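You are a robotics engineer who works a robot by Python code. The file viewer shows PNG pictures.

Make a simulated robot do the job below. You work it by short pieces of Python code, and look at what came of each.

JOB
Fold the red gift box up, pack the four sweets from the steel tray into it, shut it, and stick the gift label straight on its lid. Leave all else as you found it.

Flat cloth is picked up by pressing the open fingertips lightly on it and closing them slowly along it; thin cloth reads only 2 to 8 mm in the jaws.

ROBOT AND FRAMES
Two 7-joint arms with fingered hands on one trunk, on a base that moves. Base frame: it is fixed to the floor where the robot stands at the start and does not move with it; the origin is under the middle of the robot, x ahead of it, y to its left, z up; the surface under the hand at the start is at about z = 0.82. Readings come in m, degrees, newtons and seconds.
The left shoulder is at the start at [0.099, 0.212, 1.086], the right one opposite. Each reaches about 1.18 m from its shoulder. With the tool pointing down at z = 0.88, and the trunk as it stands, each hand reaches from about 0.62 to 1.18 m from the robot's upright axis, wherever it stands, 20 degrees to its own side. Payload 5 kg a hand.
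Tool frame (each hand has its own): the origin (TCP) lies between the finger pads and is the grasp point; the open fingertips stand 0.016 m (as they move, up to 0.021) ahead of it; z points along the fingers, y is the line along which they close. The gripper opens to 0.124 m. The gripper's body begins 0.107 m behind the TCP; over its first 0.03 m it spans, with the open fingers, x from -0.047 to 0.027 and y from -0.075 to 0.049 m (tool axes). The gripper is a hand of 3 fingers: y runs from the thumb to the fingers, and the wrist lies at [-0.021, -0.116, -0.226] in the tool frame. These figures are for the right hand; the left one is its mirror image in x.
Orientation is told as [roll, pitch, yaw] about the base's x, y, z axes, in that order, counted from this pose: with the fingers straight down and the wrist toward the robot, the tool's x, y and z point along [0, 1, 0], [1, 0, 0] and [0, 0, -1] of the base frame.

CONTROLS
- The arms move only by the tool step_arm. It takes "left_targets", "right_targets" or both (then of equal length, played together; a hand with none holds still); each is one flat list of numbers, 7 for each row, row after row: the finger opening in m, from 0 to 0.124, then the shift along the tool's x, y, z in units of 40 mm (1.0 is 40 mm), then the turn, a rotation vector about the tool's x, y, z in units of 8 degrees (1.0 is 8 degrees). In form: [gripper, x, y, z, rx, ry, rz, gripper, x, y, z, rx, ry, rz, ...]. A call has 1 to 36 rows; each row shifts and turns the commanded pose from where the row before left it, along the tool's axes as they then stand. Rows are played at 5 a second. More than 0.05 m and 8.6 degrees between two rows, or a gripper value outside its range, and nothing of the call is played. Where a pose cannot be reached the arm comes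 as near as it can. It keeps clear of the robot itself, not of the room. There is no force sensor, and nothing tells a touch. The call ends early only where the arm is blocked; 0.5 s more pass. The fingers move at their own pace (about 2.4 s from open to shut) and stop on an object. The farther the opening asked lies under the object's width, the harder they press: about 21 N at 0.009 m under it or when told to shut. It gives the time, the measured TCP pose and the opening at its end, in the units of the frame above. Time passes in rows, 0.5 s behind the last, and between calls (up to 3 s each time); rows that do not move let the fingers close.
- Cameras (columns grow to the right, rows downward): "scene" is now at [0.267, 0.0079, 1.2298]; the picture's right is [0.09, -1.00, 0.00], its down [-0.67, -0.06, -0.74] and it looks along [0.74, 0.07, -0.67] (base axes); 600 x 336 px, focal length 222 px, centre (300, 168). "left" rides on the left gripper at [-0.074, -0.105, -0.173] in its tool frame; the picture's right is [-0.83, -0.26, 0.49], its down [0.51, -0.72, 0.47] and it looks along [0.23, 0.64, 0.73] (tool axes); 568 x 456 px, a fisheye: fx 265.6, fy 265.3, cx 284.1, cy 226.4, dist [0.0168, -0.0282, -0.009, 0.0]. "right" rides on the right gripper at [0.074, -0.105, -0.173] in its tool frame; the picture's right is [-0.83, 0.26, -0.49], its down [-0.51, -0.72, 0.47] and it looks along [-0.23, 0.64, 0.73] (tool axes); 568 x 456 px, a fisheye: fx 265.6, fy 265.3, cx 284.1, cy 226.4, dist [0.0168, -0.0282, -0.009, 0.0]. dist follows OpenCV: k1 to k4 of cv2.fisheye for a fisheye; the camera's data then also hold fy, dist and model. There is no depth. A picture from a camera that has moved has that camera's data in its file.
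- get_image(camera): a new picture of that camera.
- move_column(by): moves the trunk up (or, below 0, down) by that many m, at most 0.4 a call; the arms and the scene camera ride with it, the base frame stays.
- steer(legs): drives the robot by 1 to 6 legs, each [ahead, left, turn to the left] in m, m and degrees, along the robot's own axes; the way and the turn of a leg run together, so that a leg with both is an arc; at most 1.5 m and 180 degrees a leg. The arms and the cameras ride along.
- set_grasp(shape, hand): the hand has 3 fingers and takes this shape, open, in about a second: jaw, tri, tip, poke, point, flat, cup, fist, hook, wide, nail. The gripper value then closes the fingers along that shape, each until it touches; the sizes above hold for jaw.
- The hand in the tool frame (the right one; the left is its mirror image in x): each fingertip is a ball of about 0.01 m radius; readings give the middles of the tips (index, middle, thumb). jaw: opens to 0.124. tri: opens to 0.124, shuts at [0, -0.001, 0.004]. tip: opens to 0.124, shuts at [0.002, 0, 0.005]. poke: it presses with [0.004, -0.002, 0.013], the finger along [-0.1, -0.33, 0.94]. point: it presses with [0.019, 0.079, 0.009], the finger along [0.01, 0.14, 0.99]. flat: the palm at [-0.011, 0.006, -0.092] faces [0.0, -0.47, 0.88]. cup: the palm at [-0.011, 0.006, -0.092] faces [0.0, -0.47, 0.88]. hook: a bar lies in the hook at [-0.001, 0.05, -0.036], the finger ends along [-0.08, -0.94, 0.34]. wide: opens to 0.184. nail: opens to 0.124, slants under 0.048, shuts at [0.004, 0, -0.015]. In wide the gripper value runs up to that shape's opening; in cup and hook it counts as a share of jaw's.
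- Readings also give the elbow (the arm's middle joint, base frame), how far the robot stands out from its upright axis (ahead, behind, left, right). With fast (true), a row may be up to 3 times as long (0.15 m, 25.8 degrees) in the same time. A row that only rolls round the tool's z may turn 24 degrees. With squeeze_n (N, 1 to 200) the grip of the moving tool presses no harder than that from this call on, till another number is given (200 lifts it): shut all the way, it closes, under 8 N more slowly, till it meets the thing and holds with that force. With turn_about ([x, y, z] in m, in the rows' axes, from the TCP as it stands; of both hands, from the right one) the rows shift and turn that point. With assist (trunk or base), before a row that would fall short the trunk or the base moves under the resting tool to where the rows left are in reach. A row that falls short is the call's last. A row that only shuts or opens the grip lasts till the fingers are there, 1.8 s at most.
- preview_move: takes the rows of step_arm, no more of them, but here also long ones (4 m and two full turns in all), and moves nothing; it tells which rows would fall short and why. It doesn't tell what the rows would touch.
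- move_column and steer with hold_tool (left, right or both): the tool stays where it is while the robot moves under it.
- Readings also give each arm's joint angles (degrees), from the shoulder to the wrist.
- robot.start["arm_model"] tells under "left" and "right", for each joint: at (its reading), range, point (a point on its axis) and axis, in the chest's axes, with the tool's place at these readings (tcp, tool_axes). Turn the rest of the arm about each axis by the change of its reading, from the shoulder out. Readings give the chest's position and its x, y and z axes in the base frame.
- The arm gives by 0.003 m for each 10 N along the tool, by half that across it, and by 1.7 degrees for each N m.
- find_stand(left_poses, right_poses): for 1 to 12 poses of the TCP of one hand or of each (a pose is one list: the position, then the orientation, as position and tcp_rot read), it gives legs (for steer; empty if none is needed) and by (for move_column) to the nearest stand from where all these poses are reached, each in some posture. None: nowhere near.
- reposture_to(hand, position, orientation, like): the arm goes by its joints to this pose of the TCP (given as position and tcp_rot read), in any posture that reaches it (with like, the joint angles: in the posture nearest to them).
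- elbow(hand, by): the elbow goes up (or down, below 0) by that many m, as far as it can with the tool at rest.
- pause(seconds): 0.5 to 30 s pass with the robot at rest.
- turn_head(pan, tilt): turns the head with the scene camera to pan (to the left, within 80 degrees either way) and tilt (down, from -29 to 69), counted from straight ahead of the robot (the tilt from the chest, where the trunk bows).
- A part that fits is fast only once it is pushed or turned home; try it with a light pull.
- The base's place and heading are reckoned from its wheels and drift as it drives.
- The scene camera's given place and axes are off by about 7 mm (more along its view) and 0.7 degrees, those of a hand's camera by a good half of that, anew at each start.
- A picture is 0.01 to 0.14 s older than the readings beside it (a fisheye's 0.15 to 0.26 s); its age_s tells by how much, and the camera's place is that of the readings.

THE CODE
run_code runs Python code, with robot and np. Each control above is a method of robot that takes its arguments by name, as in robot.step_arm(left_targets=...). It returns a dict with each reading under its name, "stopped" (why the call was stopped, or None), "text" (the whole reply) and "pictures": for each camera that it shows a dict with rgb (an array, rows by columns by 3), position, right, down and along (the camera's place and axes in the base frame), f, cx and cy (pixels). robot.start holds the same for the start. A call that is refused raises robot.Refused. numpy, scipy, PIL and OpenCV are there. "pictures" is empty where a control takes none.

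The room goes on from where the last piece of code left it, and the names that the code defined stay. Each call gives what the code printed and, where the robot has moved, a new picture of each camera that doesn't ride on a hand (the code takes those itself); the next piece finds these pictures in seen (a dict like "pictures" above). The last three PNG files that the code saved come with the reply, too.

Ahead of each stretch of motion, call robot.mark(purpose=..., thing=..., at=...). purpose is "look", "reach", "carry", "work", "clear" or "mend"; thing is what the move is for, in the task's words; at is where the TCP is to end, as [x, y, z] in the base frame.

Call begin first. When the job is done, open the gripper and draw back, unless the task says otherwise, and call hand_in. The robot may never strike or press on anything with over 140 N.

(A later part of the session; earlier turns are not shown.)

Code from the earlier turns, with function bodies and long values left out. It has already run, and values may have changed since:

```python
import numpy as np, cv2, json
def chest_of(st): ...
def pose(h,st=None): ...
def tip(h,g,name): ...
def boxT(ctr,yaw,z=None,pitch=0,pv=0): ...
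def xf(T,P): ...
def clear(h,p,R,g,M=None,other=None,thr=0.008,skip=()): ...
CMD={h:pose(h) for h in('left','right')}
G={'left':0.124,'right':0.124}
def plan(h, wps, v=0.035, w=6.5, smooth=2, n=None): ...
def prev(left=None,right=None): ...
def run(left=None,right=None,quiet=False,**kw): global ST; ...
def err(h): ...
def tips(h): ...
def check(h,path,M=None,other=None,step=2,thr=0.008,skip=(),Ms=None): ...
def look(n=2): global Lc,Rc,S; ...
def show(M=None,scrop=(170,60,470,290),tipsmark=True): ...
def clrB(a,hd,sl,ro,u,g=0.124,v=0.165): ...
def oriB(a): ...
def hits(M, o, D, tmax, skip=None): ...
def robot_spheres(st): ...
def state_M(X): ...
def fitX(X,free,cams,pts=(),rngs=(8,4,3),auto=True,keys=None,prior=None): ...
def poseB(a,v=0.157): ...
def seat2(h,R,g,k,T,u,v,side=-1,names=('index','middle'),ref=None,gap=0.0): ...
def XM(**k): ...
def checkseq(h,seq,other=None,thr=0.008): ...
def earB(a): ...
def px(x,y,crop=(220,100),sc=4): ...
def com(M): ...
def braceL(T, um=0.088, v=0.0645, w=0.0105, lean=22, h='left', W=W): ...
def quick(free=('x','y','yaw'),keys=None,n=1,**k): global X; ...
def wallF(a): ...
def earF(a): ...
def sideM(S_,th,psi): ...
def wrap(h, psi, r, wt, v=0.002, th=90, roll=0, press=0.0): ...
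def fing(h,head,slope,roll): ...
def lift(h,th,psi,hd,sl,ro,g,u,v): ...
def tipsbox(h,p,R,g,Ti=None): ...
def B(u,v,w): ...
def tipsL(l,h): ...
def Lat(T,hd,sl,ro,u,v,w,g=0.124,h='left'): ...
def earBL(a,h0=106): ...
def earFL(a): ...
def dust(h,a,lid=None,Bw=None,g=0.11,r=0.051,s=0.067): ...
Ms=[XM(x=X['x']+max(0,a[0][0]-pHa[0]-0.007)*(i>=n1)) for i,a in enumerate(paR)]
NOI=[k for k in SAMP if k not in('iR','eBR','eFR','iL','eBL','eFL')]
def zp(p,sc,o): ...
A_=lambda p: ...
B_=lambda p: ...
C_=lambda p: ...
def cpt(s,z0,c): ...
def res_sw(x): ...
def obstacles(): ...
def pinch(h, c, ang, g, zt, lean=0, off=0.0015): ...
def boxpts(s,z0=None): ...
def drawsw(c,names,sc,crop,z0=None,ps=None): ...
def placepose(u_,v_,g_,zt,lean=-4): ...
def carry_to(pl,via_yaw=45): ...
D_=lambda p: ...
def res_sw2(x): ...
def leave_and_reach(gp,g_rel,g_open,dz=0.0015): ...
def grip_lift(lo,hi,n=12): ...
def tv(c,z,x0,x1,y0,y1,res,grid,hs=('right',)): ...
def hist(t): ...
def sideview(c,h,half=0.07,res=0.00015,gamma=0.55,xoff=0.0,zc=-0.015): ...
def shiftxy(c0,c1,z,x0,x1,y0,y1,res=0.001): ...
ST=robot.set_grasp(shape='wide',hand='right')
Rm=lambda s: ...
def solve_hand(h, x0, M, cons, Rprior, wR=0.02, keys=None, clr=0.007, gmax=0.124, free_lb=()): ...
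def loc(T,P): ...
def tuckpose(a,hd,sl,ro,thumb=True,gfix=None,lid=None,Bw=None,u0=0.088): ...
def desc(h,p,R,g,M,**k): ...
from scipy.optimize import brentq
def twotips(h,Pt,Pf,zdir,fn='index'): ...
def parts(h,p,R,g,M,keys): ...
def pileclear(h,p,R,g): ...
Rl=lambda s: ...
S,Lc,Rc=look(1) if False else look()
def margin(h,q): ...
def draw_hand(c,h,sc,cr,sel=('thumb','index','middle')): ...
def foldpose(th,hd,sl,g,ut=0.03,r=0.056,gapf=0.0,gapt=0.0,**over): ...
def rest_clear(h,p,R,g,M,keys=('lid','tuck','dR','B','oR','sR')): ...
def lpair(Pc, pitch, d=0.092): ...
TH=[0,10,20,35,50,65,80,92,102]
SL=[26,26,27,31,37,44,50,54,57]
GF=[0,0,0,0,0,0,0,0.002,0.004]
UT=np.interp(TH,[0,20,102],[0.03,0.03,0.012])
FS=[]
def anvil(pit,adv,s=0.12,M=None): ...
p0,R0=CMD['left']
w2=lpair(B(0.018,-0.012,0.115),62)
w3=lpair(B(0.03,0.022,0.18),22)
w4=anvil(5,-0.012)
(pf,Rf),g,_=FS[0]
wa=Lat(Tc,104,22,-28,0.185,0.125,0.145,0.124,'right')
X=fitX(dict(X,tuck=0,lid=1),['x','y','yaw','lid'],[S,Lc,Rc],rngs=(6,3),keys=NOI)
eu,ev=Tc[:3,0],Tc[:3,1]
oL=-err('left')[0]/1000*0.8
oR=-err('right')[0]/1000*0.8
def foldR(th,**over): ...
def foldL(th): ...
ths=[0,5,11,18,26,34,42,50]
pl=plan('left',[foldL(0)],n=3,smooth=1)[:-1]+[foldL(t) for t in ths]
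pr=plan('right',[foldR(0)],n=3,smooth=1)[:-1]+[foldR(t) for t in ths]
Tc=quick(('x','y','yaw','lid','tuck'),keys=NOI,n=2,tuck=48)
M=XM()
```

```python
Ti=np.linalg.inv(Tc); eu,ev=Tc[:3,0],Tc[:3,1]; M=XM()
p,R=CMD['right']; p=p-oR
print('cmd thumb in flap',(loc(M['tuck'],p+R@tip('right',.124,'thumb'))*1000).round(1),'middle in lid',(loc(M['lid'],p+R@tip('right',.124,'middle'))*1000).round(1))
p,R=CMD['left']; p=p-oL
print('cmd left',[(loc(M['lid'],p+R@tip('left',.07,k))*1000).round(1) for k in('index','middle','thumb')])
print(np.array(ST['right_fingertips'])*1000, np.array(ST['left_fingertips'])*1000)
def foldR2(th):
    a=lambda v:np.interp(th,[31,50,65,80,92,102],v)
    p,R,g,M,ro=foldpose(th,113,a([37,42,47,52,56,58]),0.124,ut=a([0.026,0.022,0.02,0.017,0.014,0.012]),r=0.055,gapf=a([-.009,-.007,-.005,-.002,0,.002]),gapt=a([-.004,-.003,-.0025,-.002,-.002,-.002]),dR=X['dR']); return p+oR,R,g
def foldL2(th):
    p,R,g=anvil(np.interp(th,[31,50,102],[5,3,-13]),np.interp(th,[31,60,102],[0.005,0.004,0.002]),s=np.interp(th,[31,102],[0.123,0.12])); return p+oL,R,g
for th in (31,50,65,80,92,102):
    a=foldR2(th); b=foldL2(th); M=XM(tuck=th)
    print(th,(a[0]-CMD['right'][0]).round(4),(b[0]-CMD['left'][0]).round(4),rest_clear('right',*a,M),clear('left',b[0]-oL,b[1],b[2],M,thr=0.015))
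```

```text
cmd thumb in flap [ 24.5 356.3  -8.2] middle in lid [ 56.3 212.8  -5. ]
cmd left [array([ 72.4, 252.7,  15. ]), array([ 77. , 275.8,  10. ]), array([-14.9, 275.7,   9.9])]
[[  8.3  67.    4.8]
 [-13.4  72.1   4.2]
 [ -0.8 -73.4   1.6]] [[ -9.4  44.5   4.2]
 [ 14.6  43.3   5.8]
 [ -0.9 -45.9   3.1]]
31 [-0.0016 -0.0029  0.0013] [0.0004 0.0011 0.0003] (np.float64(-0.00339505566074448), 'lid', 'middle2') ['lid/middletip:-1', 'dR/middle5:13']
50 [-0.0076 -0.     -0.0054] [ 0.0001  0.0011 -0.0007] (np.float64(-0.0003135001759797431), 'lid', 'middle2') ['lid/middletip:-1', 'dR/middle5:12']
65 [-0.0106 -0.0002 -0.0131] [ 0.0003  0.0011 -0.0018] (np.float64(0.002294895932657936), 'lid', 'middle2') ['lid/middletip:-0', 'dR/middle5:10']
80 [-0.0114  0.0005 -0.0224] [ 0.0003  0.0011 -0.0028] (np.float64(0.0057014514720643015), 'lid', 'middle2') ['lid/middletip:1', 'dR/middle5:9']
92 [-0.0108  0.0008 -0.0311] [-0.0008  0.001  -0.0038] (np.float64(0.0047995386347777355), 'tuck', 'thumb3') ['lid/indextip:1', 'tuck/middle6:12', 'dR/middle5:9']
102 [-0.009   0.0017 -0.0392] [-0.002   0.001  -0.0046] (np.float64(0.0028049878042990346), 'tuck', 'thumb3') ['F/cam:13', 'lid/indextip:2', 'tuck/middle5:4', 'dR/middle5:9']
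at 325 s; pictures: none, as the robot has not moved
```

```python
ths=[37,44,52,60,68,76,83,88]
pl=[foldL2(t) for t in ths]; pr=[foldR2(t) for t in ths]
run(pl,pr)
Xf2=dict(X)
Tc=quick(('x','y','yaw','lid','tuck'),keys=NOI,n=2,tuck=86)
show(XM(),scrop=(170,30,470,230))
M=XM()
for h in('left','right'): print(h,(loc(M['lid'],tips(h))*1000).round(1).tolist())
print((loc(M['tuck'],tips('right')[2])*1000).round(1))
```

```text
left t 326.6 p [0.6595, -0.1132, 1.0089] err mm [-1.4 -0.1  0.5] deg [-0.   0.1 -0.1] w 0.068 q [97, 41, -68, 126, -3, -45, -33] el [0.32, 0.41, 0.91]
right t 326.6 p [0.6649, -0.1183, 1.0026] err mm [2.8 1.4 3.4] deg [0.5 0.4 0.1] w 0.1171 q [132, 37, -84, 87, 106, -84, 90] el [0.37, -0.56, 1.14]
{'x': 0.6172, 'y': -0.0837, 'yaw': 1.5, 'F': 86.0, 'B': 88.5, 'lid': 11.4, 'eBR': 90.0, 'eFR': 90.0, 'oR': 90.1, 'rR': 180.0, 'eBL': 90.0, 'eFL': 90.0, 'oL': 90.0, 'rL': 180.0, 'dL': 97.9, 'tuck': 80.6, 'dR': 92.6} med 0.25 {'base': 43, 'F': 39, 'lid': 50, 'tuck': 67, 'oR': 48, 'sR': 37, 'dR': 15, 'dL': 33, 'B': 32, 'oL': 2, 'sL': 1}
left [[73.0, 252.7, 14.7], [76.6, 277.8, 13.4], [-15.4, 278.1, 13.4]]
right [[46.1, 206.7, -23.5], [63.7, 199.1, -9.4], [14.7, 321.6, 53.2]]
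[ 14.7 358.5  -9.7]
at 327 s; pictures: scene, s.png, l.png, r.png
```

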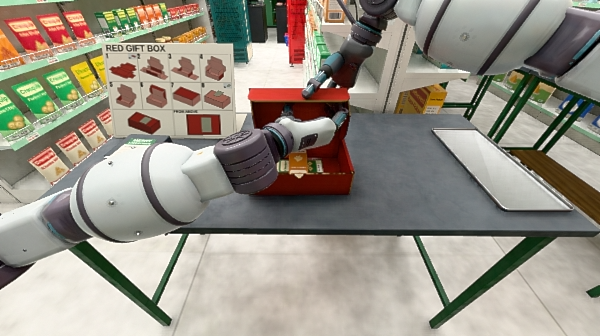

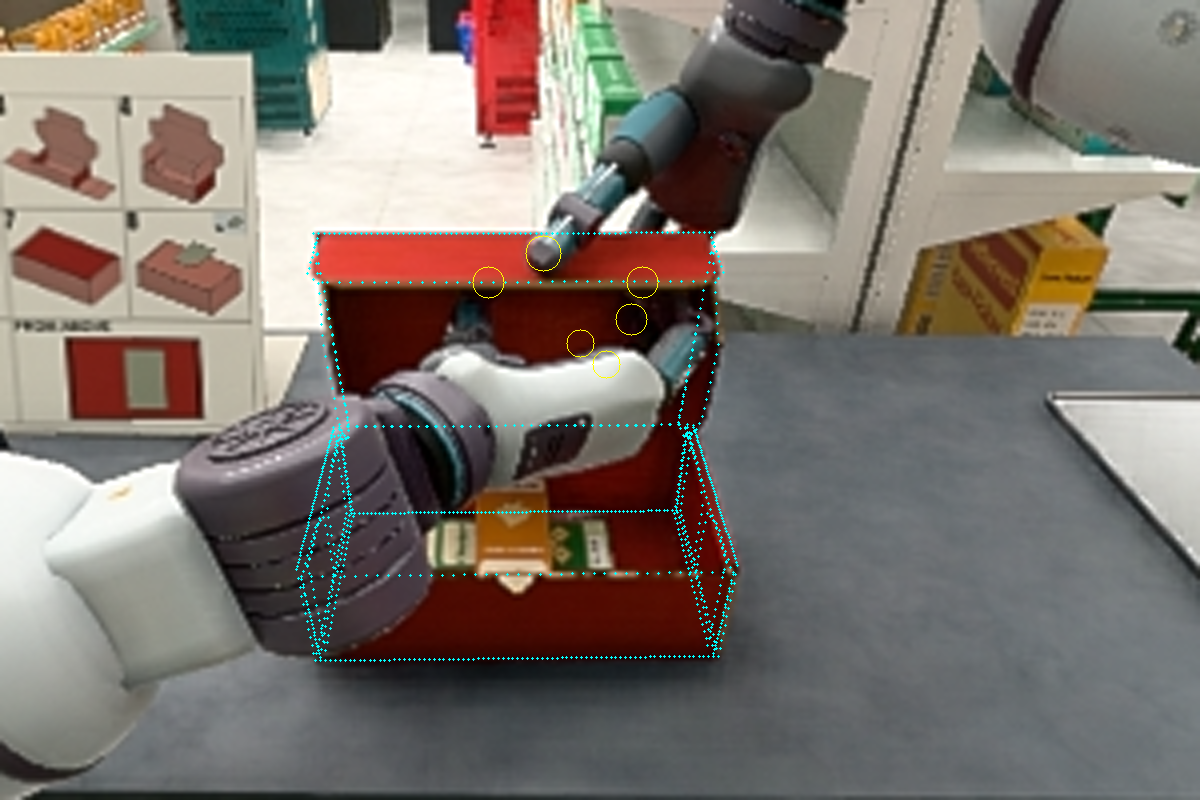

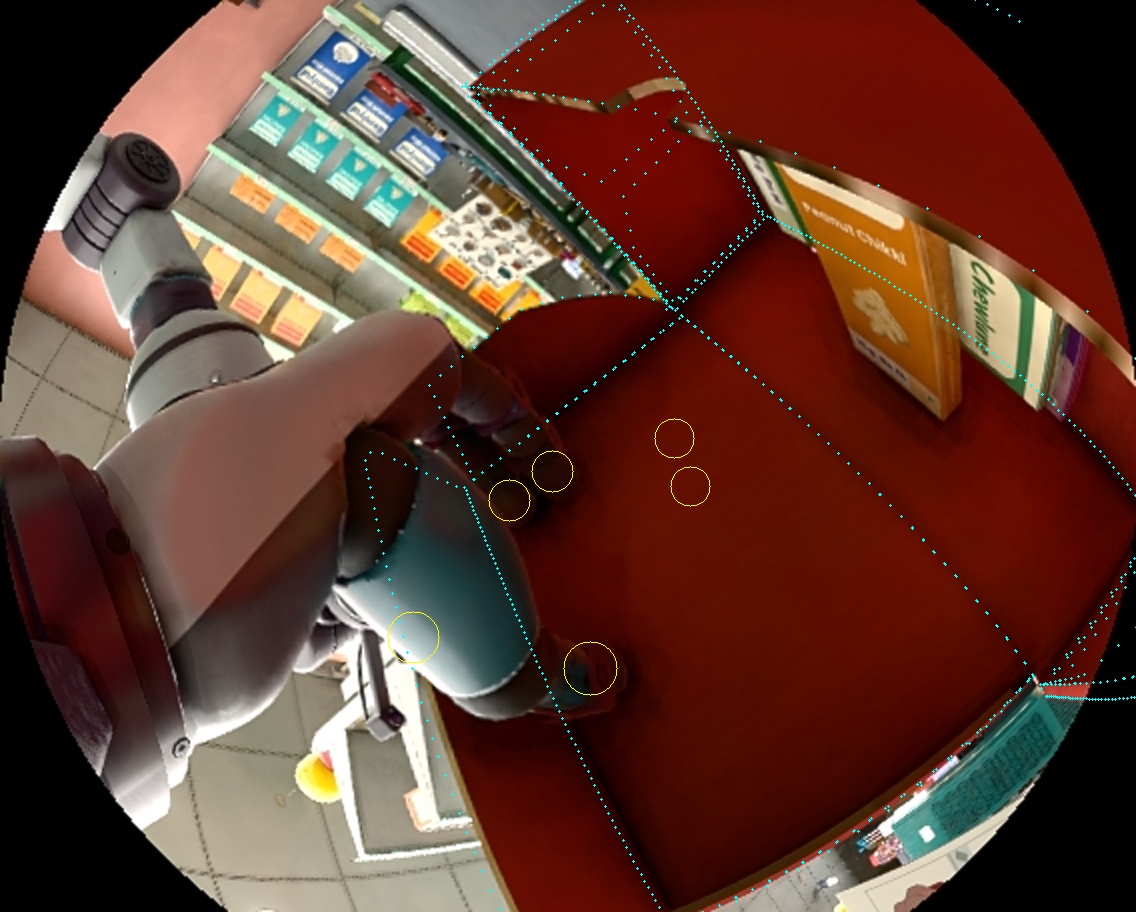

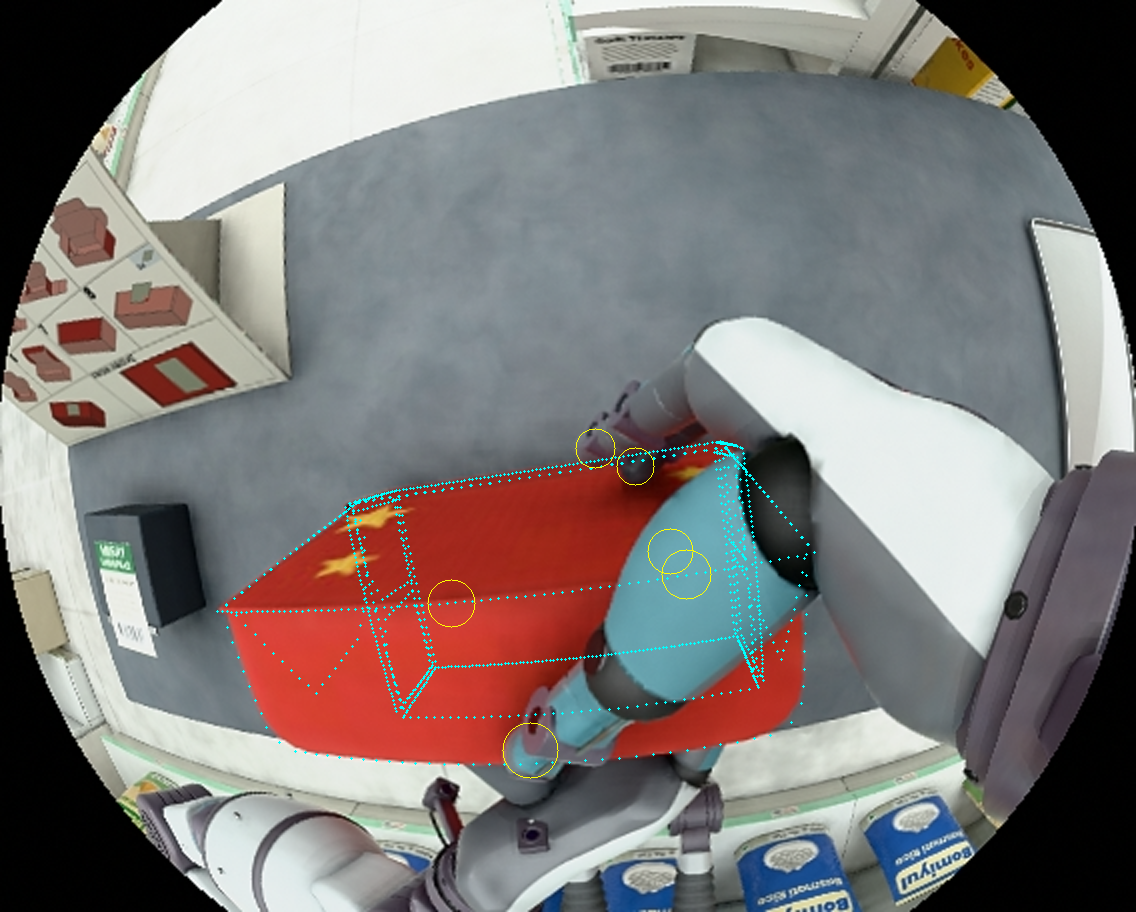

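```python
Ti=np.linalg.inv(Tc); eu,ev=Tc[:3,0],Tc[:3,1]; M=XM()
p,R=CMD['right']; p=p-oR
print('cmd thumb in flap',(loc(M['tuck'],p+R@tip('right',.124,'thumb'))*1000).round(1),'middle in lid',(loc(M['lid'],p+R@tip('right',.124,'middle'))*1000).round(1))
p,R=CMD['left']; p=p-oL
print('cmd left',[(loc(M['lid'],p+R@tip('left',.07,k))*1000).round(1) for k in('index','middle','thumb')])
print(np.array(ST['right_fingertips'])*1000, np.array(ST['left_fingertips'])*1000)
print('now',rest_clear('right',*pose('right'),0.124,M),clear('left',*pose('left'),0.07,M,thr=0.025))
def foldR3(th):
    a=lambda v:np.interp(th,[81,92,102],v)
    p,R,g,M,ro=foldpose(th,112,a([54.5,58,61]),0.124,ut=a([0.015,0.013,0.012]),r=0.055,gapf=a([-.002,0,.002]),gapt=a([-.006,-.0055,-.005]),dR=X['dR']); return p+oR,R,g
def foldL3(th):
    p,R,g=anvil(np.interp(th,[81,102],[-8.7,-13]),np.interp(th,[81,102],[0.003,0.003]),s=np.interp(th,[81,102],[0.1225,0.12])); return p+oL,R,g
for th in (81,88,95,102):
    a=foldR3(th); b=foldL3(th); M=XM(tuck=th)
    print(th,(a[0]-CMD['right'][0]).round(4),(b[0]-CMD['left'][0]).round(4),rest_clear('right',a[0]+[0,0,0.0035],a[1],a[2],M),clear('left',b[0],b[1],b[2],M,thr=0.025))
```

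```text
cmd thumb in flap [ 15.8 357.5  -5.2] middle in lid [ 67.9 195.7  -9.2]
cmd left [array([ 72.3, 250.8,  12. ]), array([ 76.9, 274.4,  12. ]), array([-15. , 274.3,  11.7])]
[[  8.3  67.    4.8]
 [-15.1  71.1   5.1]
 [ -1.8 -74.3   1.6]] [[ -9.4  44.5   4.2]
 [ 16.   43.9   5. ]
 [  0.9 -46.9   3.1]]
now (np.float64(0.0053749119688770225), 'tuck', 'thumb3') ['lid/thumbtip:2', 'tuck/thumb3:16', 'dR/middle5:9']
81 [-0.0003  0.001   0.0009] [0.0002 0.0009 0.0012] (np.float64(0.006149657432491937), 'tuck', 'thumb3') ['lid/middletip:1', 'tuck/thumb3:15', 'dR/middle5:9']
88 [ 0.0004  0.0008 -0.0039] [-0.0001  0.0009  0.0002] (np.float64(0.0056288303822694076), 'tuck', 'thumb3') ['F/cam:23', 'lid/indextip:1', 'tuck/middle6:12', 'dR/middle5:9']
95 [ 0.0016  0.0002 -0.0088] [-0.0003  0.0009 -0.0008] (np.float64(0.00486861061533867), 'tuck', 'thumb3') ['F/cam:19', 'lid/indextip:1', 'tuck/middle6:6', 'dR/middle5:9']
102 [ 0.0032 -0.0009 -0.0136] [-0.0005  0.0009 -0.0018] (np.float64(0.0038865718076402647), 'tuck', 'thumb3') ['F/cam:15', 'lid/indextip:1', 'tuck/middle6:0', 'dR/middle5:8']
at 327 s; pictures: none, as the robot has not moved
```

```python
def foldL3(th):
    p,R,g=anvil(np.interp(th,[81,102],[-8.7,-14]),0.003,s=np.interp(th,[81,102],[0.1215,0.116])); return p+oL,R,g
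ths=[87,93,98,101]
pl=[foldL3(t) for t in ths]; pr=[foldR3(t) for t in ths]
print(clear('left',*pl[-1],XM(tuck=102),thr=0.025))
run(pl,pr)
Xf3=dict(X)
Tc=quick(('x','y','yaw','lid','tuck'),keys=NOI,n=2,tuck=101)
show(XM(),scrop=(170,30,470,230))
M=XM()
for h in('left','right'): print(h,(loc(M['lid'],tips(h))*1000).round(1).tolist())
print((loc(M['tuck'],tips('right')[2])*1000).round(1))
```

```text
['F/cam:11', 'lid/indextip:1', 'tuck/middle6:5', 'dR/middle5:8']
left t 328.7 p [0.6613, -0.1114, 1.0006] err mm [ 0.4  0.8 -2.3] deg [-0.1  0.  -0. ] w 0.0702 q [94, 40, -67, 126, -11, -42, -32] el [0.31, 0.41, 0.89]
right t 328.7 p [0.665, -0.1189, 0.9891] err mm [0.  1.6 2.9] deg [0.3 0.  0.1] w 0.1146 q [136, 37, -88, 89, 102, -83, 92] el [0.37, -0.55, 1.16]
{'x': 0.6218, 'y': -0.0807, 'yaw': 1.6, 'F': 86.0, 'B': 88.5, 'lid': 13.0, 'eBR': 90.0, 'eFR': 90.0, 'oR': 90.1, 'rR': 180.0, 'eBL': 90.0, 'eFL': 90.0, 'oL': 90.0, 'rL': 180.0, 'dL': 97.9, 'tuck': 100.9, 'dR': 92.6} med 0.24 {'base': 19, 'F': 39, 'lid': 70, 'tuck': 58, 'oR': 32, 'sR': 34, 'dR': 17, 'dL': 34, 'B': 35, 'oL': 1}
left [[74.2, 245.9, 14.8], [78.7, 269.8, 15.2], [-13.7, 269.7, 15.2]]
right [[54.4, 196.9, -20.9], [73.3, 189.7, -8.0], [12.7, 303.6, 56.7]]
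[ 12.7 358.6 -11.4]
at 329 s; pictures: scene, s.png, l.png, r.png
```

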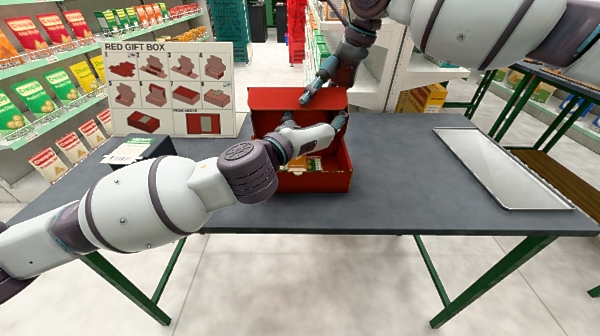

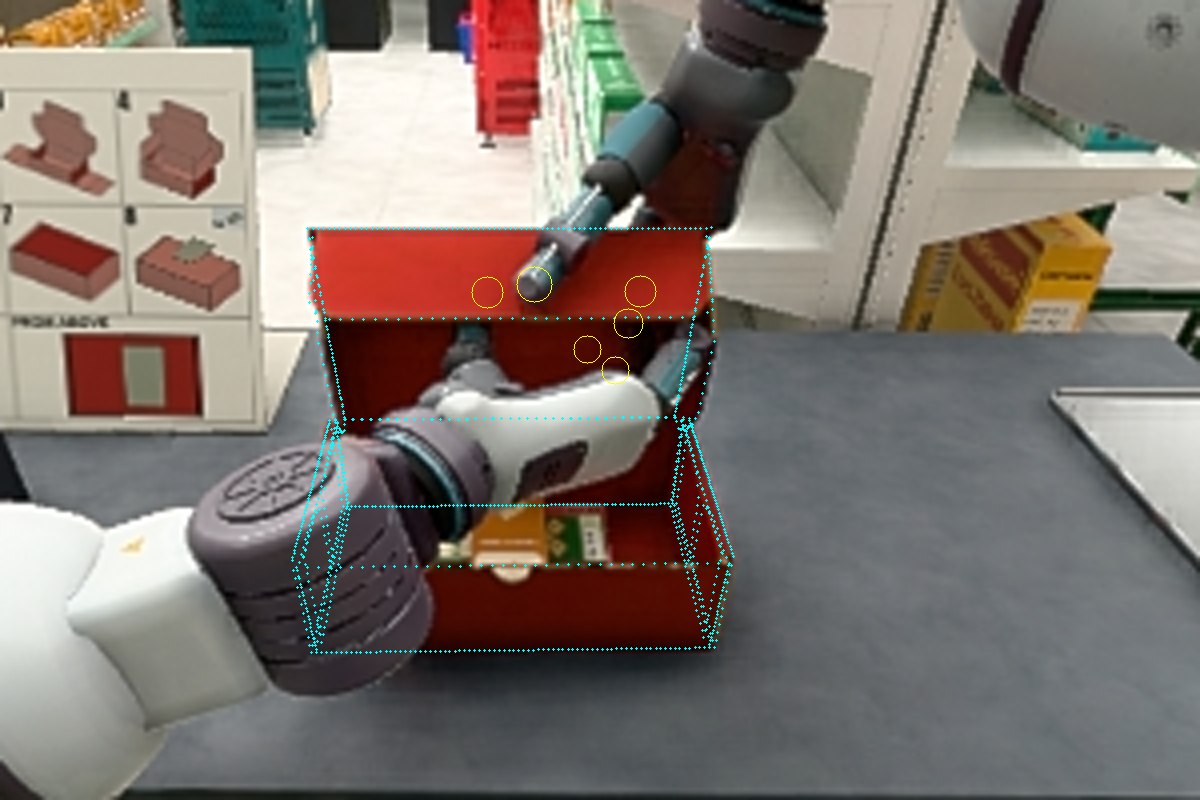

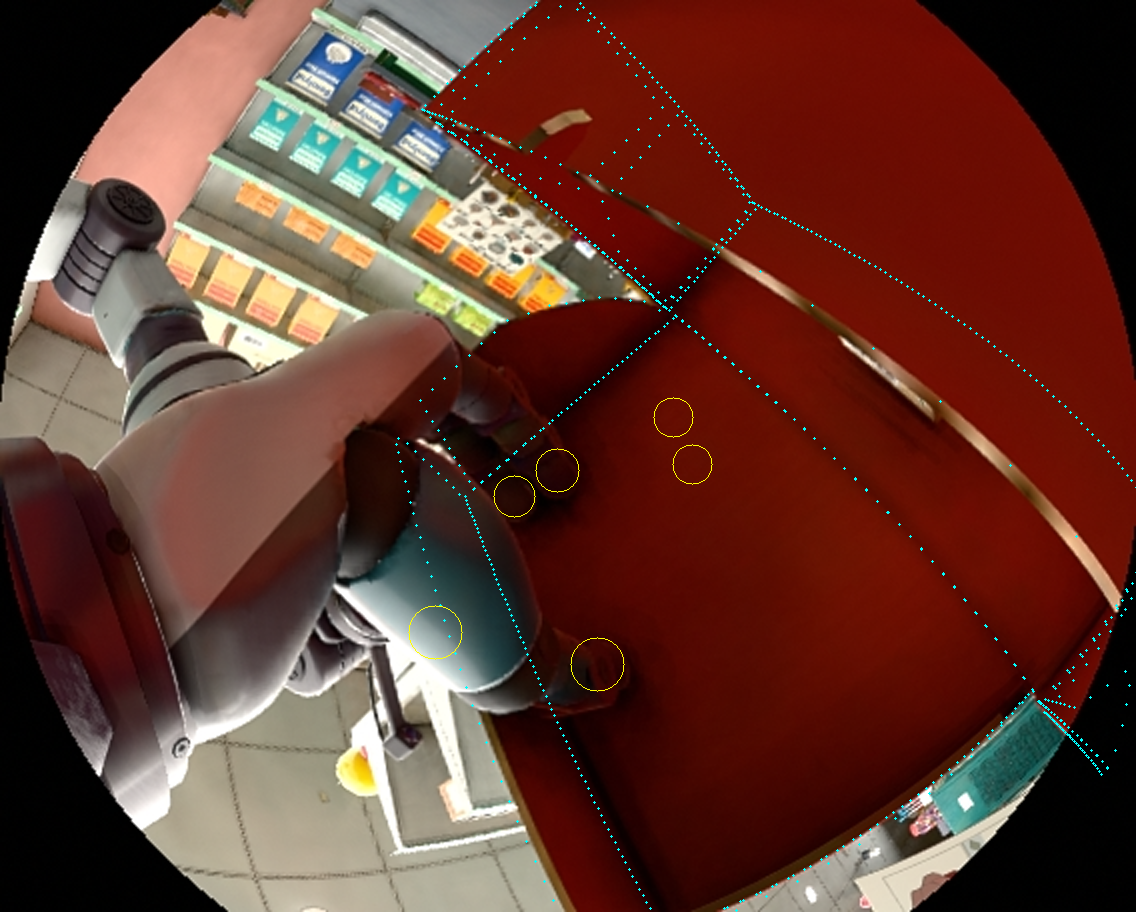

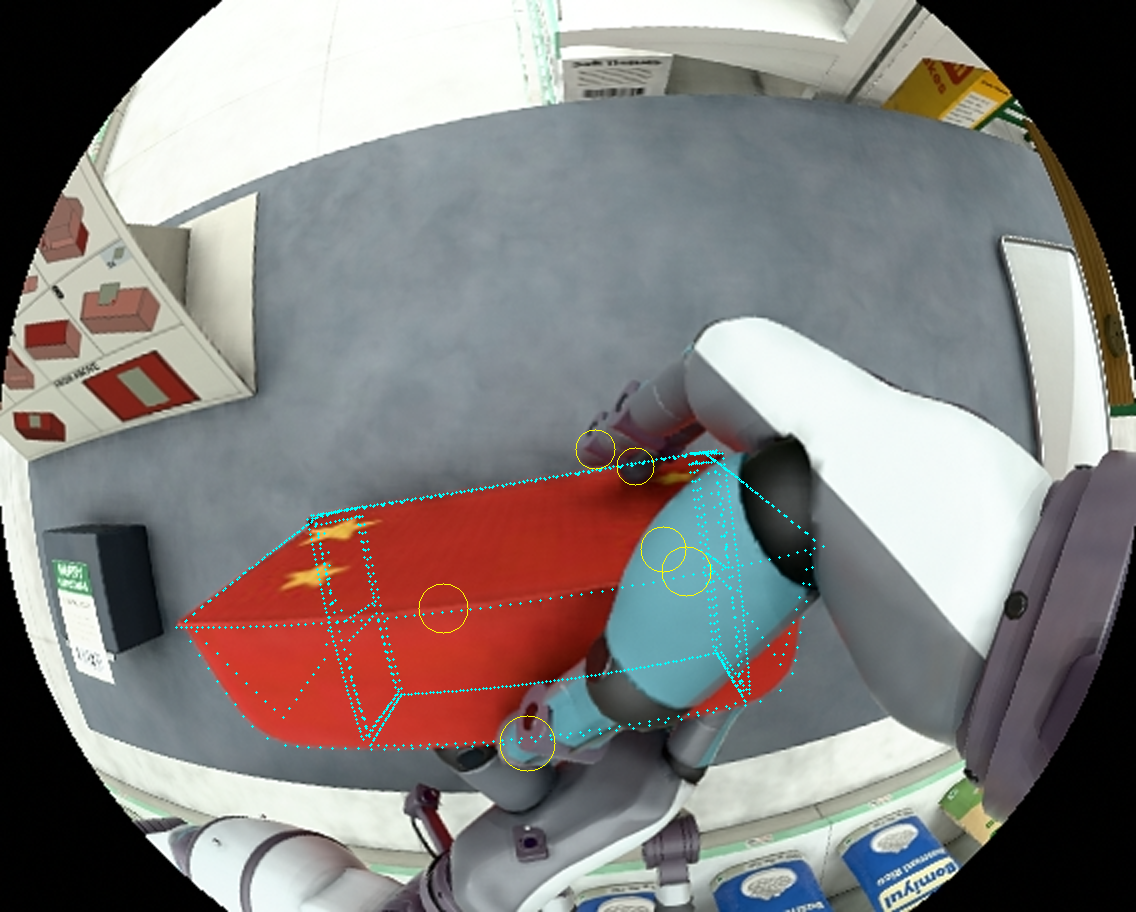

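```python
Ti=np.linalg.inv(Tc); eu,ev=Tc[:3,0],Tc[:3,1]
def shutpose(lam,hd,sl,g,ut=0.03,s=0.11,gapf=0.002,gapt=0.0,th=62):
    M=XM(tuck=th,lid=180-X['B']-lam); h='right'
    Pt=xf(M['lid'],[ut,0.153+s,-(0.011+0.00125+gapt)]); tt=tip(h,g,'thumb')
    def mk(ro):
        R=fing(h,hd,sl,ro); return Pt-R@tt,R
    def f(ro):
        p,R=mk(ro); return min(-loc(M['B'],p+R@tip(h,g,n))[2] for n in('index','middle'))-0.0115-gapf
    ro=brentq(f,-95,45); p,R=mk(ro); return p,R,g,M,ro
ch=chest_of(ST)
for lam,s in ((88,0.10),(60,0.105),(35,0.11),(20,0.115),(0,0.115)):
    print('lam',lam)
    for hd in (95,110):
        row=[]
        for sl in (25,40,52,62):
            try: p,R,g,M,ro=shutpose(lam,hd,sl,0.124,ut=0.02,s=s)
            except Exception as e: row.append('-'); continue
            m=tipsbox('right',p,R,g); c=rest_clear('right',p,R,g,M)
            row.append('sl%d ro%.0f u%.0f w%.0f/%.0f %s/%s %.0f'%(sl,ro,m[1][0],m[1][2],m[0][2],c[1],c[2][:3],c[0]*1000))
        print('  ',hd,' | '.join(row))
```

```text
lam 88
   95 sl25 ro-7 u40 w32/36 B/mid -1 | sl40 ro-6 u77 w42/45 B/mid -1 | sl52 ro-5 u104 w57/60 B/mid 1 | sl62 ro-5 u123 w73/76 lid/thu 1
   110 sl25 ro-5 u40 w32/35 B/mid 6 | sl40 ro0 u79 w43/44 B/mid 5 | sl52 ro4 u106 w58/59 B/mid 4 | sl62 ro7 u125 w75/75 lid/thu 4
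lam 60
   95 sl25 ro-29 u31 w38/50 oR/pal -2 | sl40 ro-28 u66 w46/56 B/mid 3 | sl52 ro-27 u92 w59/67 B/mid 4 | sl62 ro-26 u111 w74/80 B/mid 7
   110 sl25 ro-28 u17 w38/49 lid/thu 10 | sl40 ro-22 u57 w43/51 B/mid 9 | sl52 ro-18 u87 w56/61 B/mid 8 | sl62 ro-15 u108 w71/75 B/mid 8
lam 35
   95 sl25 ro-50 u16 w39/56 B/pal -5 | sl40 ro-48 u46 w42/57 lid/mid 6 | sl52 ro-47 u69 w51/63 B/mid 8 | sl62 ro-47 u86 w62/71 B/mid 8
   110 sl25 ro-53 u-13 w44/62 lid/thu 10 | sl40 ro-46 u24 w39/53 B/mid 12 | sl52 ro-41 u54 w45/55 B/mid 11 | sl62 ro-37 u77 w55/63 B/mid 10
lam 20
   95 sl25 ro-64 u3 w41/61 lid/pal -4 | sl40 ro-62 u28 w39/57 lid/mid 7 | sl52 ro-61 u47 w44/58 B/mid 10 | sl62 ro-60 u63 w51/62 B/mid 9
   110 - | - | - | -
lam 0
   95 sl25 ro-74 u-7 w22/44 lid/pal -17 | sl40 ro-72 u13 w17/35 lid/pal -4 | sl52 ro-71 u31 w17/32 lid/mid 4 | sl62 ro-69 u45 w21/33 lid/ind 7
   110 - | - | - | -
at 329 s; pictures: none, as the robot has not moved
```

```python
LAM=[90,75,60,45,35,26,20,10,0]
def shutR(lam,gapf=0.003,gapt=0.0,g=0.118,ut=0.02):
    a=lambda v:np.interp(-lam,[-l for l in LAM],v)
    p,R,g,M,ro=shutpose(lam,a([106,104,102,99,97,95,94,93,92]),a([33,35,38,42,45,48,50,54,58]),g,ut=ut,s=a([.102,.103,.106,.110,.112,.113,.114,.115,.116]),gapf=gapf,gapt=gapt); return p,R,g
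for lam in LAM:
    a=shutR(lam); M=XM(tuck=62,lid=180-X['B']-lam); print(lam,tipsbox('right',*a),rest_clear('right',*a,M),clear('right',*a,None,thr=0.03))
p0,R0=CMD['right']; tt=tip('right',0.124,'thumb')
def thumbat(u,v,w,hd,sl,ro,g=0.124):
    R=fing('right',hd,sl,ro); return B(u,v,w)-R@tip('right',g,'thumb'),R,g
print('thumb now',loc(Tc,p0+R0@tt).round(3))
e=shutR(88,gapf=0.012,gapt=0.012)
wr=[thumbat(0.014,0.0,0.238,112,59,-29),thumbat(0.016,0.022,0.268,111,55,-24),thumbat(0.02,0.062,0.262,110,48,-15),thumbat(0.02,0.103,0.235,108,41,-6),e]
pr=plan('right',wr,v=0.017,w=5,smooth=2)
Ms=[XM(tuck=np.interp(i,[0,4],[96,64]),lid=np.interp(i,[0,4],[12,2])) for i in range(len(pr))]
def frontL(gap,pit=45,u=0.015,w=0.063):
    return lpair(xf(XM()['F'],[u,-0.077-w,-(0.0137+gap)]),pit)[:2]+(0.07,)
wl=[lpair(B(0.028,0.01,0.168),-8)[:2],lpair(B(0.024,-0.045,0.15),10)[:2],lpair(B(0.018,-0.10,0.115),33)[:2],frontL(0.014)]
pl=plan('left',wl,v=0.022,w=6,smooth=2,n=len(pr))
check('right',pr,Ms=Ms,other=pl,step=1,thr=0.008); check('left',pl,Ms=Ms,other=pr,step=1,thr=0.012)
prev(pl,pr)
```

```text
90 [[53.0, 116.0, 46.0], [60.0, 93.0, 44.0], [20.0, 91.0, 178.0]] (np.float64(0.005354062671468841), 'lid', 'thumb3') []
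75 [[48.0, 115.0, 53.0], [57.0, 93.0, 47.0], [20.0, 64.0, 179.0]] (np.float64(0.007013555543916865), 'B', 'middle2') []
60 [[43.0, 112.0, 60.0], [54.0, 93.0, 51.0], [20.0, 37.0, 174.0]] (np.float64(0.008642163999012296), 'B', 'middle2') []
45 [[37.0, 109.0, 67.0], [50.0, 93.0, 54.0], [20.0, 10.0, 163.0]] (np.float64(0.009965991049443715), 'B', 'middle2') []
35 [[32.0, 106.0, 69.0], [46.0, 93.0, 55.0], [20.0, -6.0, 150.0]] (np.float64(0.010717983574694974), 'B', 'middle2') []
26 [[26.0, 103.0, 68.0], [42.0, 93.0, 53.0], [20.0, -17.0, 137.0]] (np.float64(0.011166954559235656), 'B', 'middle2') []
20 [[21.0, 101.0, 67.0], [38.0, 93.0, 52.0], [20.0, -24.0, 127.0]] (np.float64(0.011507643832723099), 'B', 'middle2') []
10 [[11.0, 98.0, 60.0], [30.0, 93.0, 46.0], [20.0, -32.0, 108.0]] (np.float64(0.00774425483005942), 'lid', 'index2') []
Traceback (most recent call last):
  File "code154", line 7, in <module>
    a=shutR(lam); M=XM(tuck=62,lid=180-X['B']-lam); print(lam,tipsbox('right',*a),rest_clear('right',*a,M),clear('right',*a,None,thr=0.03))
  File "code154", line 5, in shutR
    p,R,g,M,ro=shutpose(lam,a([106,104,102,99,97,95,94,93,92]),a([33,35,38,42,45,48,50,54,58]),g,ut=ut,s=a([.102,.103,.106,.110,.112,.113,.114,.115,.116]),gapf=gapf,gapt=gapt); return p,R,g
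               ~~~~~~~~^^^^^^^^^^^^^^^^^^^^^^^^^^^^^^^^^^^^^^^^^^^^^^^^^^^^^^^^^^^^^^^^^^^^^^^^^^^^^^^^^^^^^^^^^^^^^^^^^^^^^^^^^^^^^^^^^^^^^^^^^^^^^^^^^^^^^^^^^^^^^^^^^^^^^^^^
  File "code153", line 10, in shutpose
    ro=brentq(f,-95,45); p,R=mk(ro); return p,R,g,M,ro
ValueError: f(a) and f(b) must have different signs
at 329 s; pictures: none, as the robot has not moved
```

```python
def shutR(lam,gapf=0.003,gapt=0.0,g=0.118,ut=0.02):
    a=lambda v:np.interp(-lam,[-l for l in LAM],v)
    p,R,g,M,ro=shutpose(lam,a([106,104,102,99,97,95,94,93,92]),a([33,35,38,42,45,48,50,54,58]),g,ut=ut,s=a([.102,.103,.106,.109,.110,.110,.109,.107,.104]),gapf=gapf,gapt=gapt); return p,R,g
for lam in LAM[-4:]:
    a=shutR(lam); M=XM(tuck=62,lid=180-X['B']-lam); print(lam,tipsbox('right',*a),rest_clear('right',*a,M),clear('right',*a,None,thr=0.03))
p0,R0=CMD['right']; tt=tip('right',0.124,'thumb')
def thumbat(u,v,w,hd,sl,ro,g=0.124):
    R=fing('right',hd,sl,ro); return B(u,v,w)-R@tip('right',g,'thumb'),R,g
print('thumb now',loc(Tc,p0+R0@tt).round(3))
e=shutR(88,gapf=0.012,gapt=0.012)
wr=[thumbat(0.014,0.0,0.238,112,59,-29),thumbat(0.016,0.022,0.268,111,55,-24),thumbat(0.02,0.062,0.262,110,48,-15),thumbat(0.02,0.103,0.235,108,41,-6),e]
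pr=plan('right',wr,v=0.017,w=5,smooth=2)
Ms=[XM(tuck=np.interp(i,[0,4],[96,64]),lid=np.interp(i,[0,4],[12,2])) for i in range(len(pr))]
def frontL(gap,pit=45,u=0.015,w=0.063):
    return lpair(xf(XM()['F'],[u,-0.077-w,-(0.0137+gap)]),pit)[:2]+(0.07,)
wl=[lpair(B(0.028,0.01,0.168),-8)[:2],lpair(B(0.024,-0.045,0.15),10)[:2],lpair(B(0.018,-0.10,0.115),33)[:2],frontL(0.014)]
pl=plan('left',wl,v=0.022,w=6,smooth=2,n=len(pr))
check('right',pr,Ms=Ms,other=pl,step=1,thr=0.008); check('left',pl,Ms=Ms,other=pr,step=1,thr=0.012)
prev(pl,pr)
```

```text
26 [[30.0, 104.0, 64.0], [45.0, 93.0, 49.0], [20.0, -15.0, 135.0]] (np.float64(0.01090266052011627), 'B', 'middle2') []
20 [[28.0, 103.0, 59.0], [44.0, 93.0, 45.0], [20.0, -19.0, 125.0]] (np.float64(0.011036426053346786), 'B', 'middle2') []
10 [[27.0, 101.0, 48.0], [45.0, 92.0, 34.0], [20.0, -24.0, 107.0]] (np.float64(0.010120399219782325), 'lid', 'middle7') ['table/middletip:25']
0 [[32.0, 101.0, 31.0], [51.0, 92.0, 18.0], [20.0, -25.0, 88.0]] (np.float64(0.0058093191946034925), 'lid', 'middle9') ['table/middletip:9']
thumb now [ 0.014 -0.008  0.211]
  right 0 ['lid/middletip:-1', 'tuck/thumbtip:1', 'otherhand/thumbtip:29']
  right 1 ['lid/middletip:1', 'tuck/thumbtip:7']
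  right 2 ['lid/middletip:4']
  right 3 ['lid/middletip:7']
right 13 rows; end q [118.  33. -72.  71. 113. -87. 109.] elbow [ 0.39 -0.53  1.04]
  left 0 ['dR/middle5:8', 'otherhand/thumb4:29']
left 13 rows; end q [101.  44. -65. 136.  51. -66. -25.] elbow [0.31 0.43 0.94]
['every row is in reach', 'left fingertips at the last pose, as now bent (base frame): [[0.498, -0.139, 0.865], [0.514, -0.144, 0.883], [0.512, -0.051, 0.882]]', 'right fingertips at the last pose, as now bent (base frame): [[0.749, -0.129, 0.87], [0.727, -0.138, 0.864], [0.725, -0.097, 1.001]]']
at 330 s; pictures: scene
```

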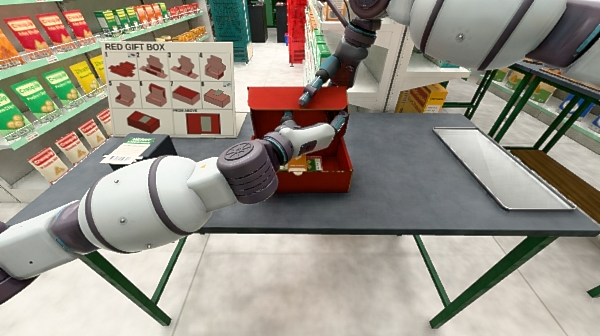

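```python
wr=[thumbat(0.014,0.0,0.238,112,59,-33),thumbat(0.016,0.022,0.268,111,55,-29),thumbat(0.02,0.062,0.262,110,48,-18),thumbat(0.02,0.103,0.235,108,41,-7),e]
pr=plan('right',wr,v=0.017,w=5,smooth=2,n=13)
pl=[(CMD['left'][0],CMD['left'][1],0.07)]+plan('left',wl,v=0.022,w=6,smooth=2,n=13)
check('right',pr,Ms=Ms,other=pl,step=1,thr=0.008)
robot.mark(purpose='reach',thing='back of the lid, front wall of the box',at=pr[-1][0].tolist())
run(pl,pr)
Xf4=dict(X)
look(2)
X=fitX(dict(X,tuck=64,lid=3),['x','y','yaw','lid','tuck'],[S,Lc,Rc],rngs=(10,6,4,3),keys=NOI); Tc=boxT([X['x'],X['y']],X['yaw'])
show(XM(),scrop=(170,30,470,230))
```

```text
right 0 ['lid/middletip:1', 'tuck/thumbtip:1', 'otherhand/thumbtip:26']
  right 1 ['lid/middletip:7', 'tuck/thumbtip:7']
right 13 rows; end q [118.  33. -72.  71. 112. -87. 109.] elbow [ 0.39 -0.53  1.04]
left t 333.9 p [0.5045, -0.0974, 0.8788] err mm [-0.3  0.5 -0.9] deg [-0.1 -0.1  0.2] w 0.0702 q [101, 44, -67, 136, 50, -65, -24] el [0.31, 0.44, 0.95]
right t 333.9 p [0.733, -0.1192, 0.935] err mm [ 1.1 -0.6  0.6] deg [-0.   0.1  0.2] w 0.1173 q [123, 34, -82, 70, 120, -82, 106] el [0.39, -0.53, 1.07]
{'x': 0.6209, 'y': -0.0811, 'yaw': 1.5, 'F': 86.0, 'B': 88.5, 'lid': 4.4, 'eBR': 90.0, 'eFR': 90.0, 'oR': 90.1, 'rR': 180.0, 'eBL': 90.0, 'eFL': 90.0, 'oL': 90.0, 'rL': 180.0, 'dL': 97.9, 'tuck': 67.8, 'dR': 92.6} med 0.22 {'base': 23, 'F': 14, 'lid': 57, 'tuck': 41, 'oR': 31, 'sR': 20, 'dR': 26, 'oL': 13, 'B': 30, 'dL': 19}
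at 334 s; pictures: scene, s.png, l.png, r.png
```

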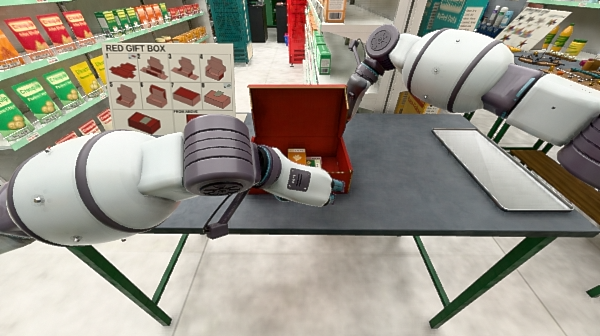

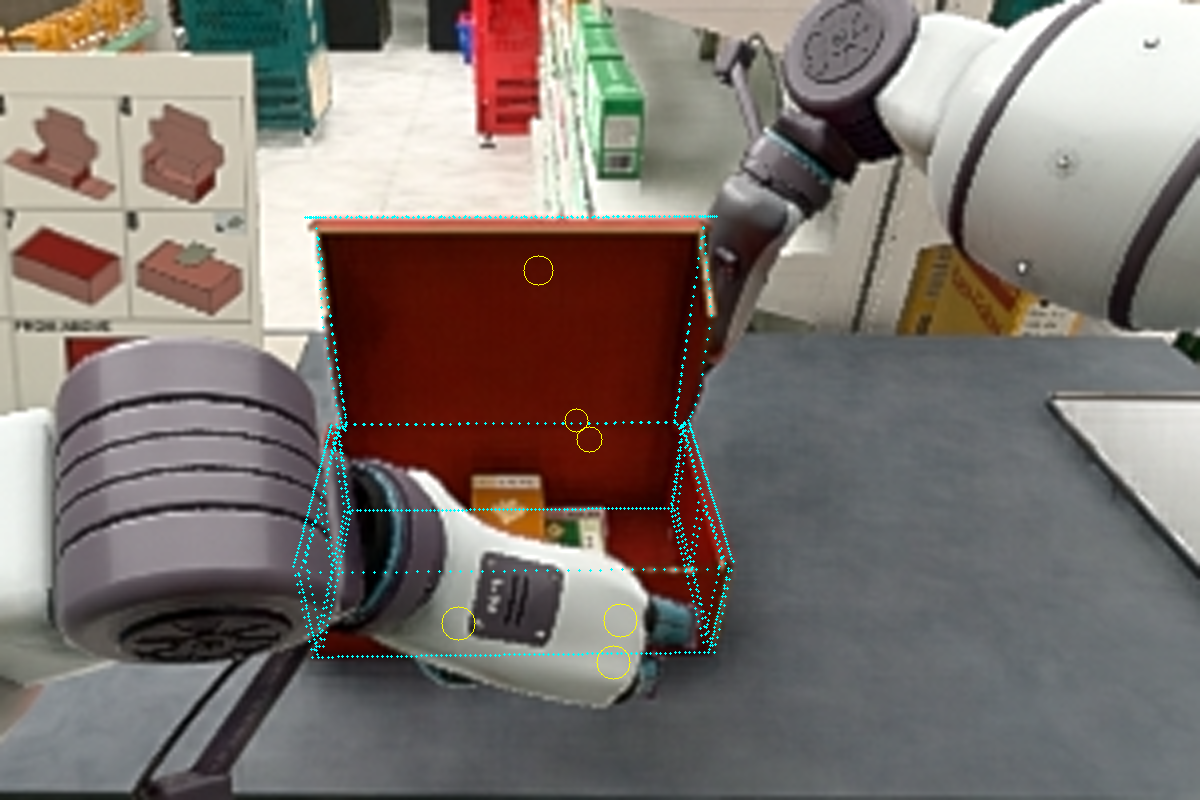

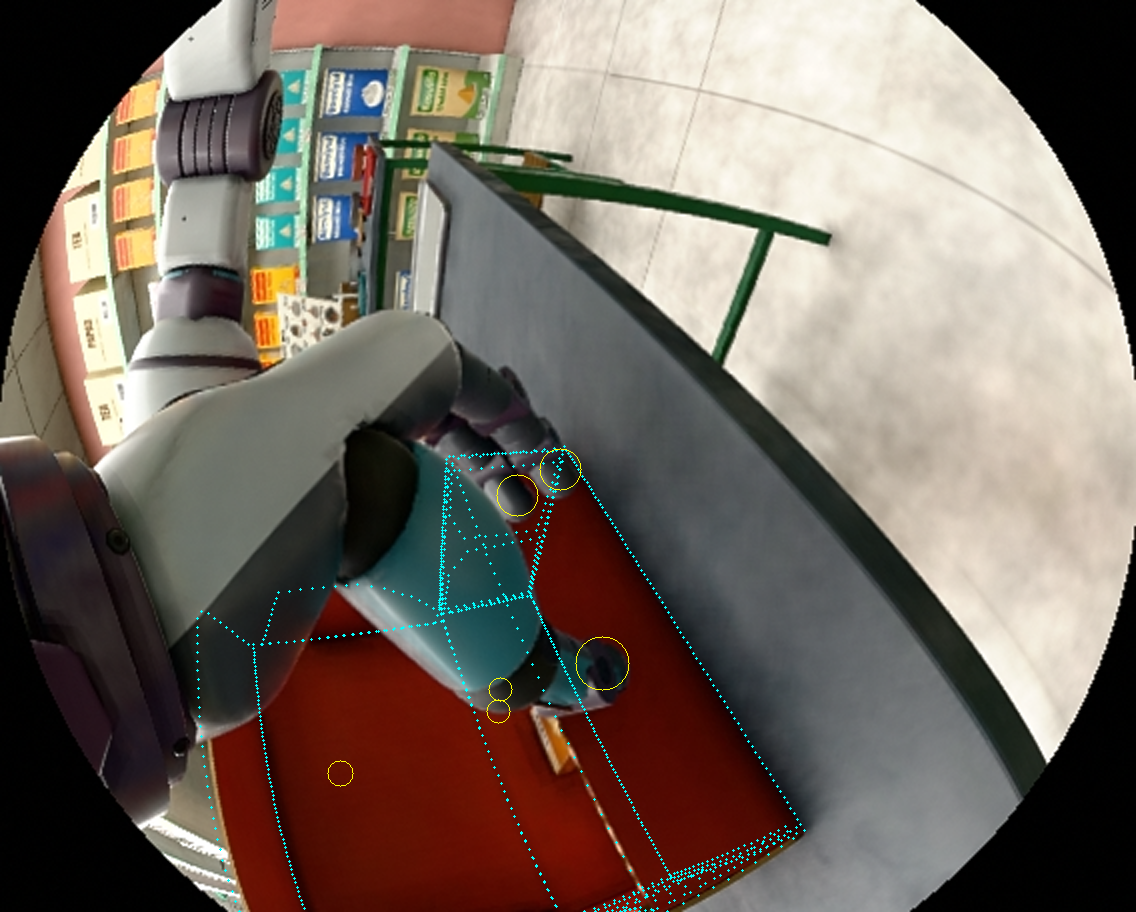

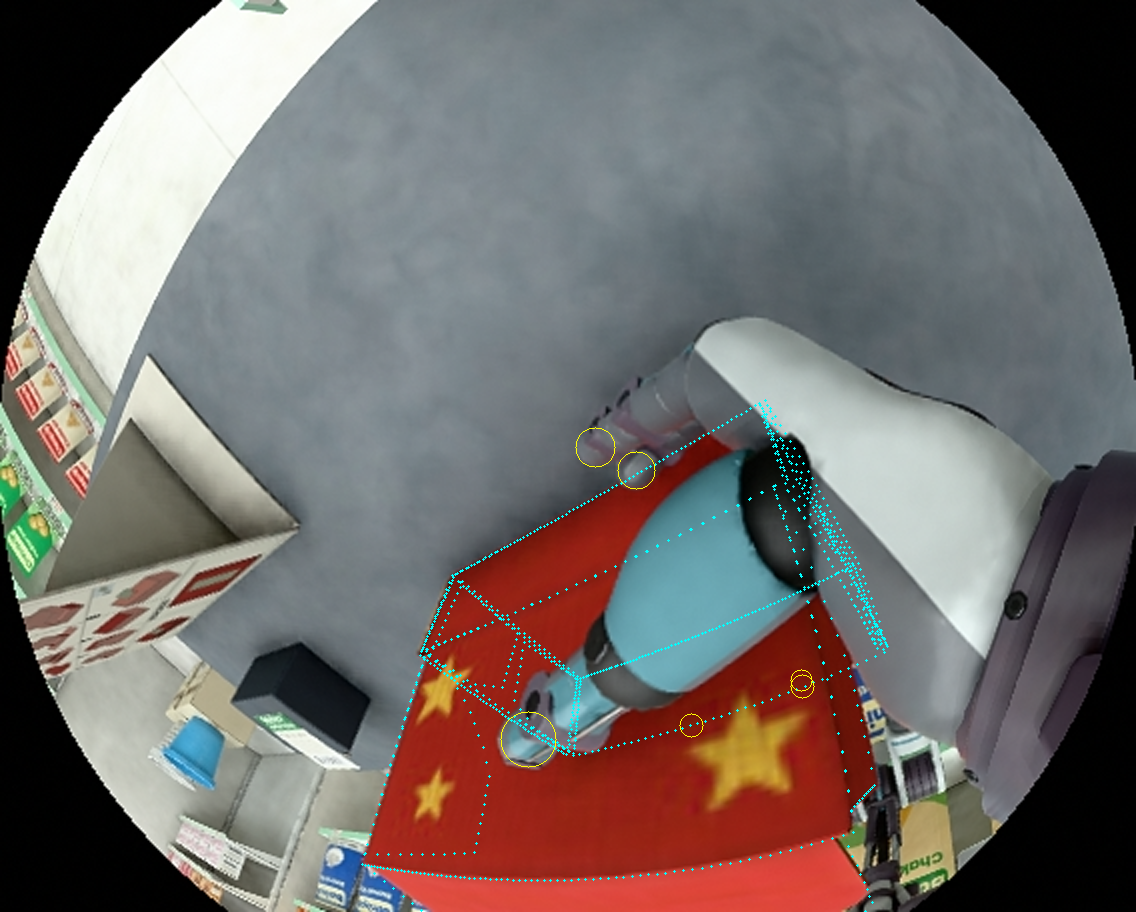

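```python
Ti=np.linalg.inv(Tc); eu,ev=Tc[:3,0],Tc[:3,1]
oL=-err('left')[0]/1000*0.7; oR=-err('right')[0]/1000*0.7
def off(a,o): return (a[0]+o,a[1],a[2])
pl=plan('left',[off(frontL(0.0),oL)],n=3,smooth=1)
pr=plan('right',[off(shutR(87.5,gapf=0.004),oR)],n=3,smooth=1)
lams=[84,79,74,69,64,59,54,50]
pr+=[off(shutR(l,gapf=0.004),oR) for l in lams]
Ms=[XM()]*3+[XM(lid=180-X['B']-l) for l in lams]
check('right',pr,Ms=Ms,other=pl,step=2,thr=0.002); print(clear('left',*pl[-1],Ms[-1],thr=0.03))
robot.mark(purpose='work',thing='lid of the box',at=pr[-1][0].tolist())
run(pl,pr)
Xf5=dict(X)
look(2)
X=fitX(dict(X,lid=40),['x','y','yaw','lid','tuck'],[S,Lc,Rc],rngs=(10,6,4,3),keys=NOI); Tc=boxT([X['x'],X['y']],X['yaw'])
show(XM(),scrop=(170,30,470,230))
M=XM(); print((loc(M['lid'],tips('right')[2])*1000).round(1),(loc(M['B'],tips('right')[:2])*1000).round(1).tolist(),(loc(M['F'],tips('left'))*1000).round(1).tolist())
```

```text
right 2 ['lid/thumbtip:1']
  right 4 ['lid/thumbtip:1']
  right 6 ['lid/thumbtip:1']
  right 8 ['lid/thumbtip:1']
  right 10 ['lid/thumbtip:1']
right 11 rows; end q [114.  40. -68.  90.  98. -74.  93.] elbow [ 0.35 -0.58  1.02]
['F/middletip:3']
left t 336.5 p [0.518, -0.0978, 0.884] err mm [0.  0.3 2.7] deg [-0.1 -0.1  0.3] w 0.0694 q [103, 44, -67, 134, 52, -64, -25] el [0.32, 0.43, 0.95]
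right t 336.5 p [0.6864, -0.1138, 0.9357] err mm [ 2.3 -0.2  0.1] deg [ 0.1  0.2 -0.3] w 0.1174 q [123, 42, -81, 90, 106, -67, 92] el [0.35, -0.59, 1.07]
{'x': 0.6219, 'y': -0.0811, 'yaw': 0.9, 'F': 86.0, 'B': 88.5, 'lid': 40.3, 'eBR': 90.0, 'eFR': 90.0, 'oR': 90.1, 'rR': 180.0, 'eBL': 90.0, 'eFL': 90.0, 'oL': 90.0, 'rL': 180.0, 'dL': 97.9, 'tuck': 68.6, 'dR': 92.6} med 0.31 {'base': 24, 'F': 13, 'lid': 49, 'tuck': 72, 'oR': 32, 'sR': 20, 'dR': 9, 'oL': 9, 'B': 31, 'sL': 1, 'dL': 19}
[ 18.7 261.  -10. ] [[37.0, 142.8, -32.5], [50.7, 129.8, -16.2]] [[57.5, -127.9, -32.4], [60.9, -143.4, -13.2], [-30.6, -143.3, -15.4]]
at 336 s; pictures: scene, s.png, l.png, r.png
```

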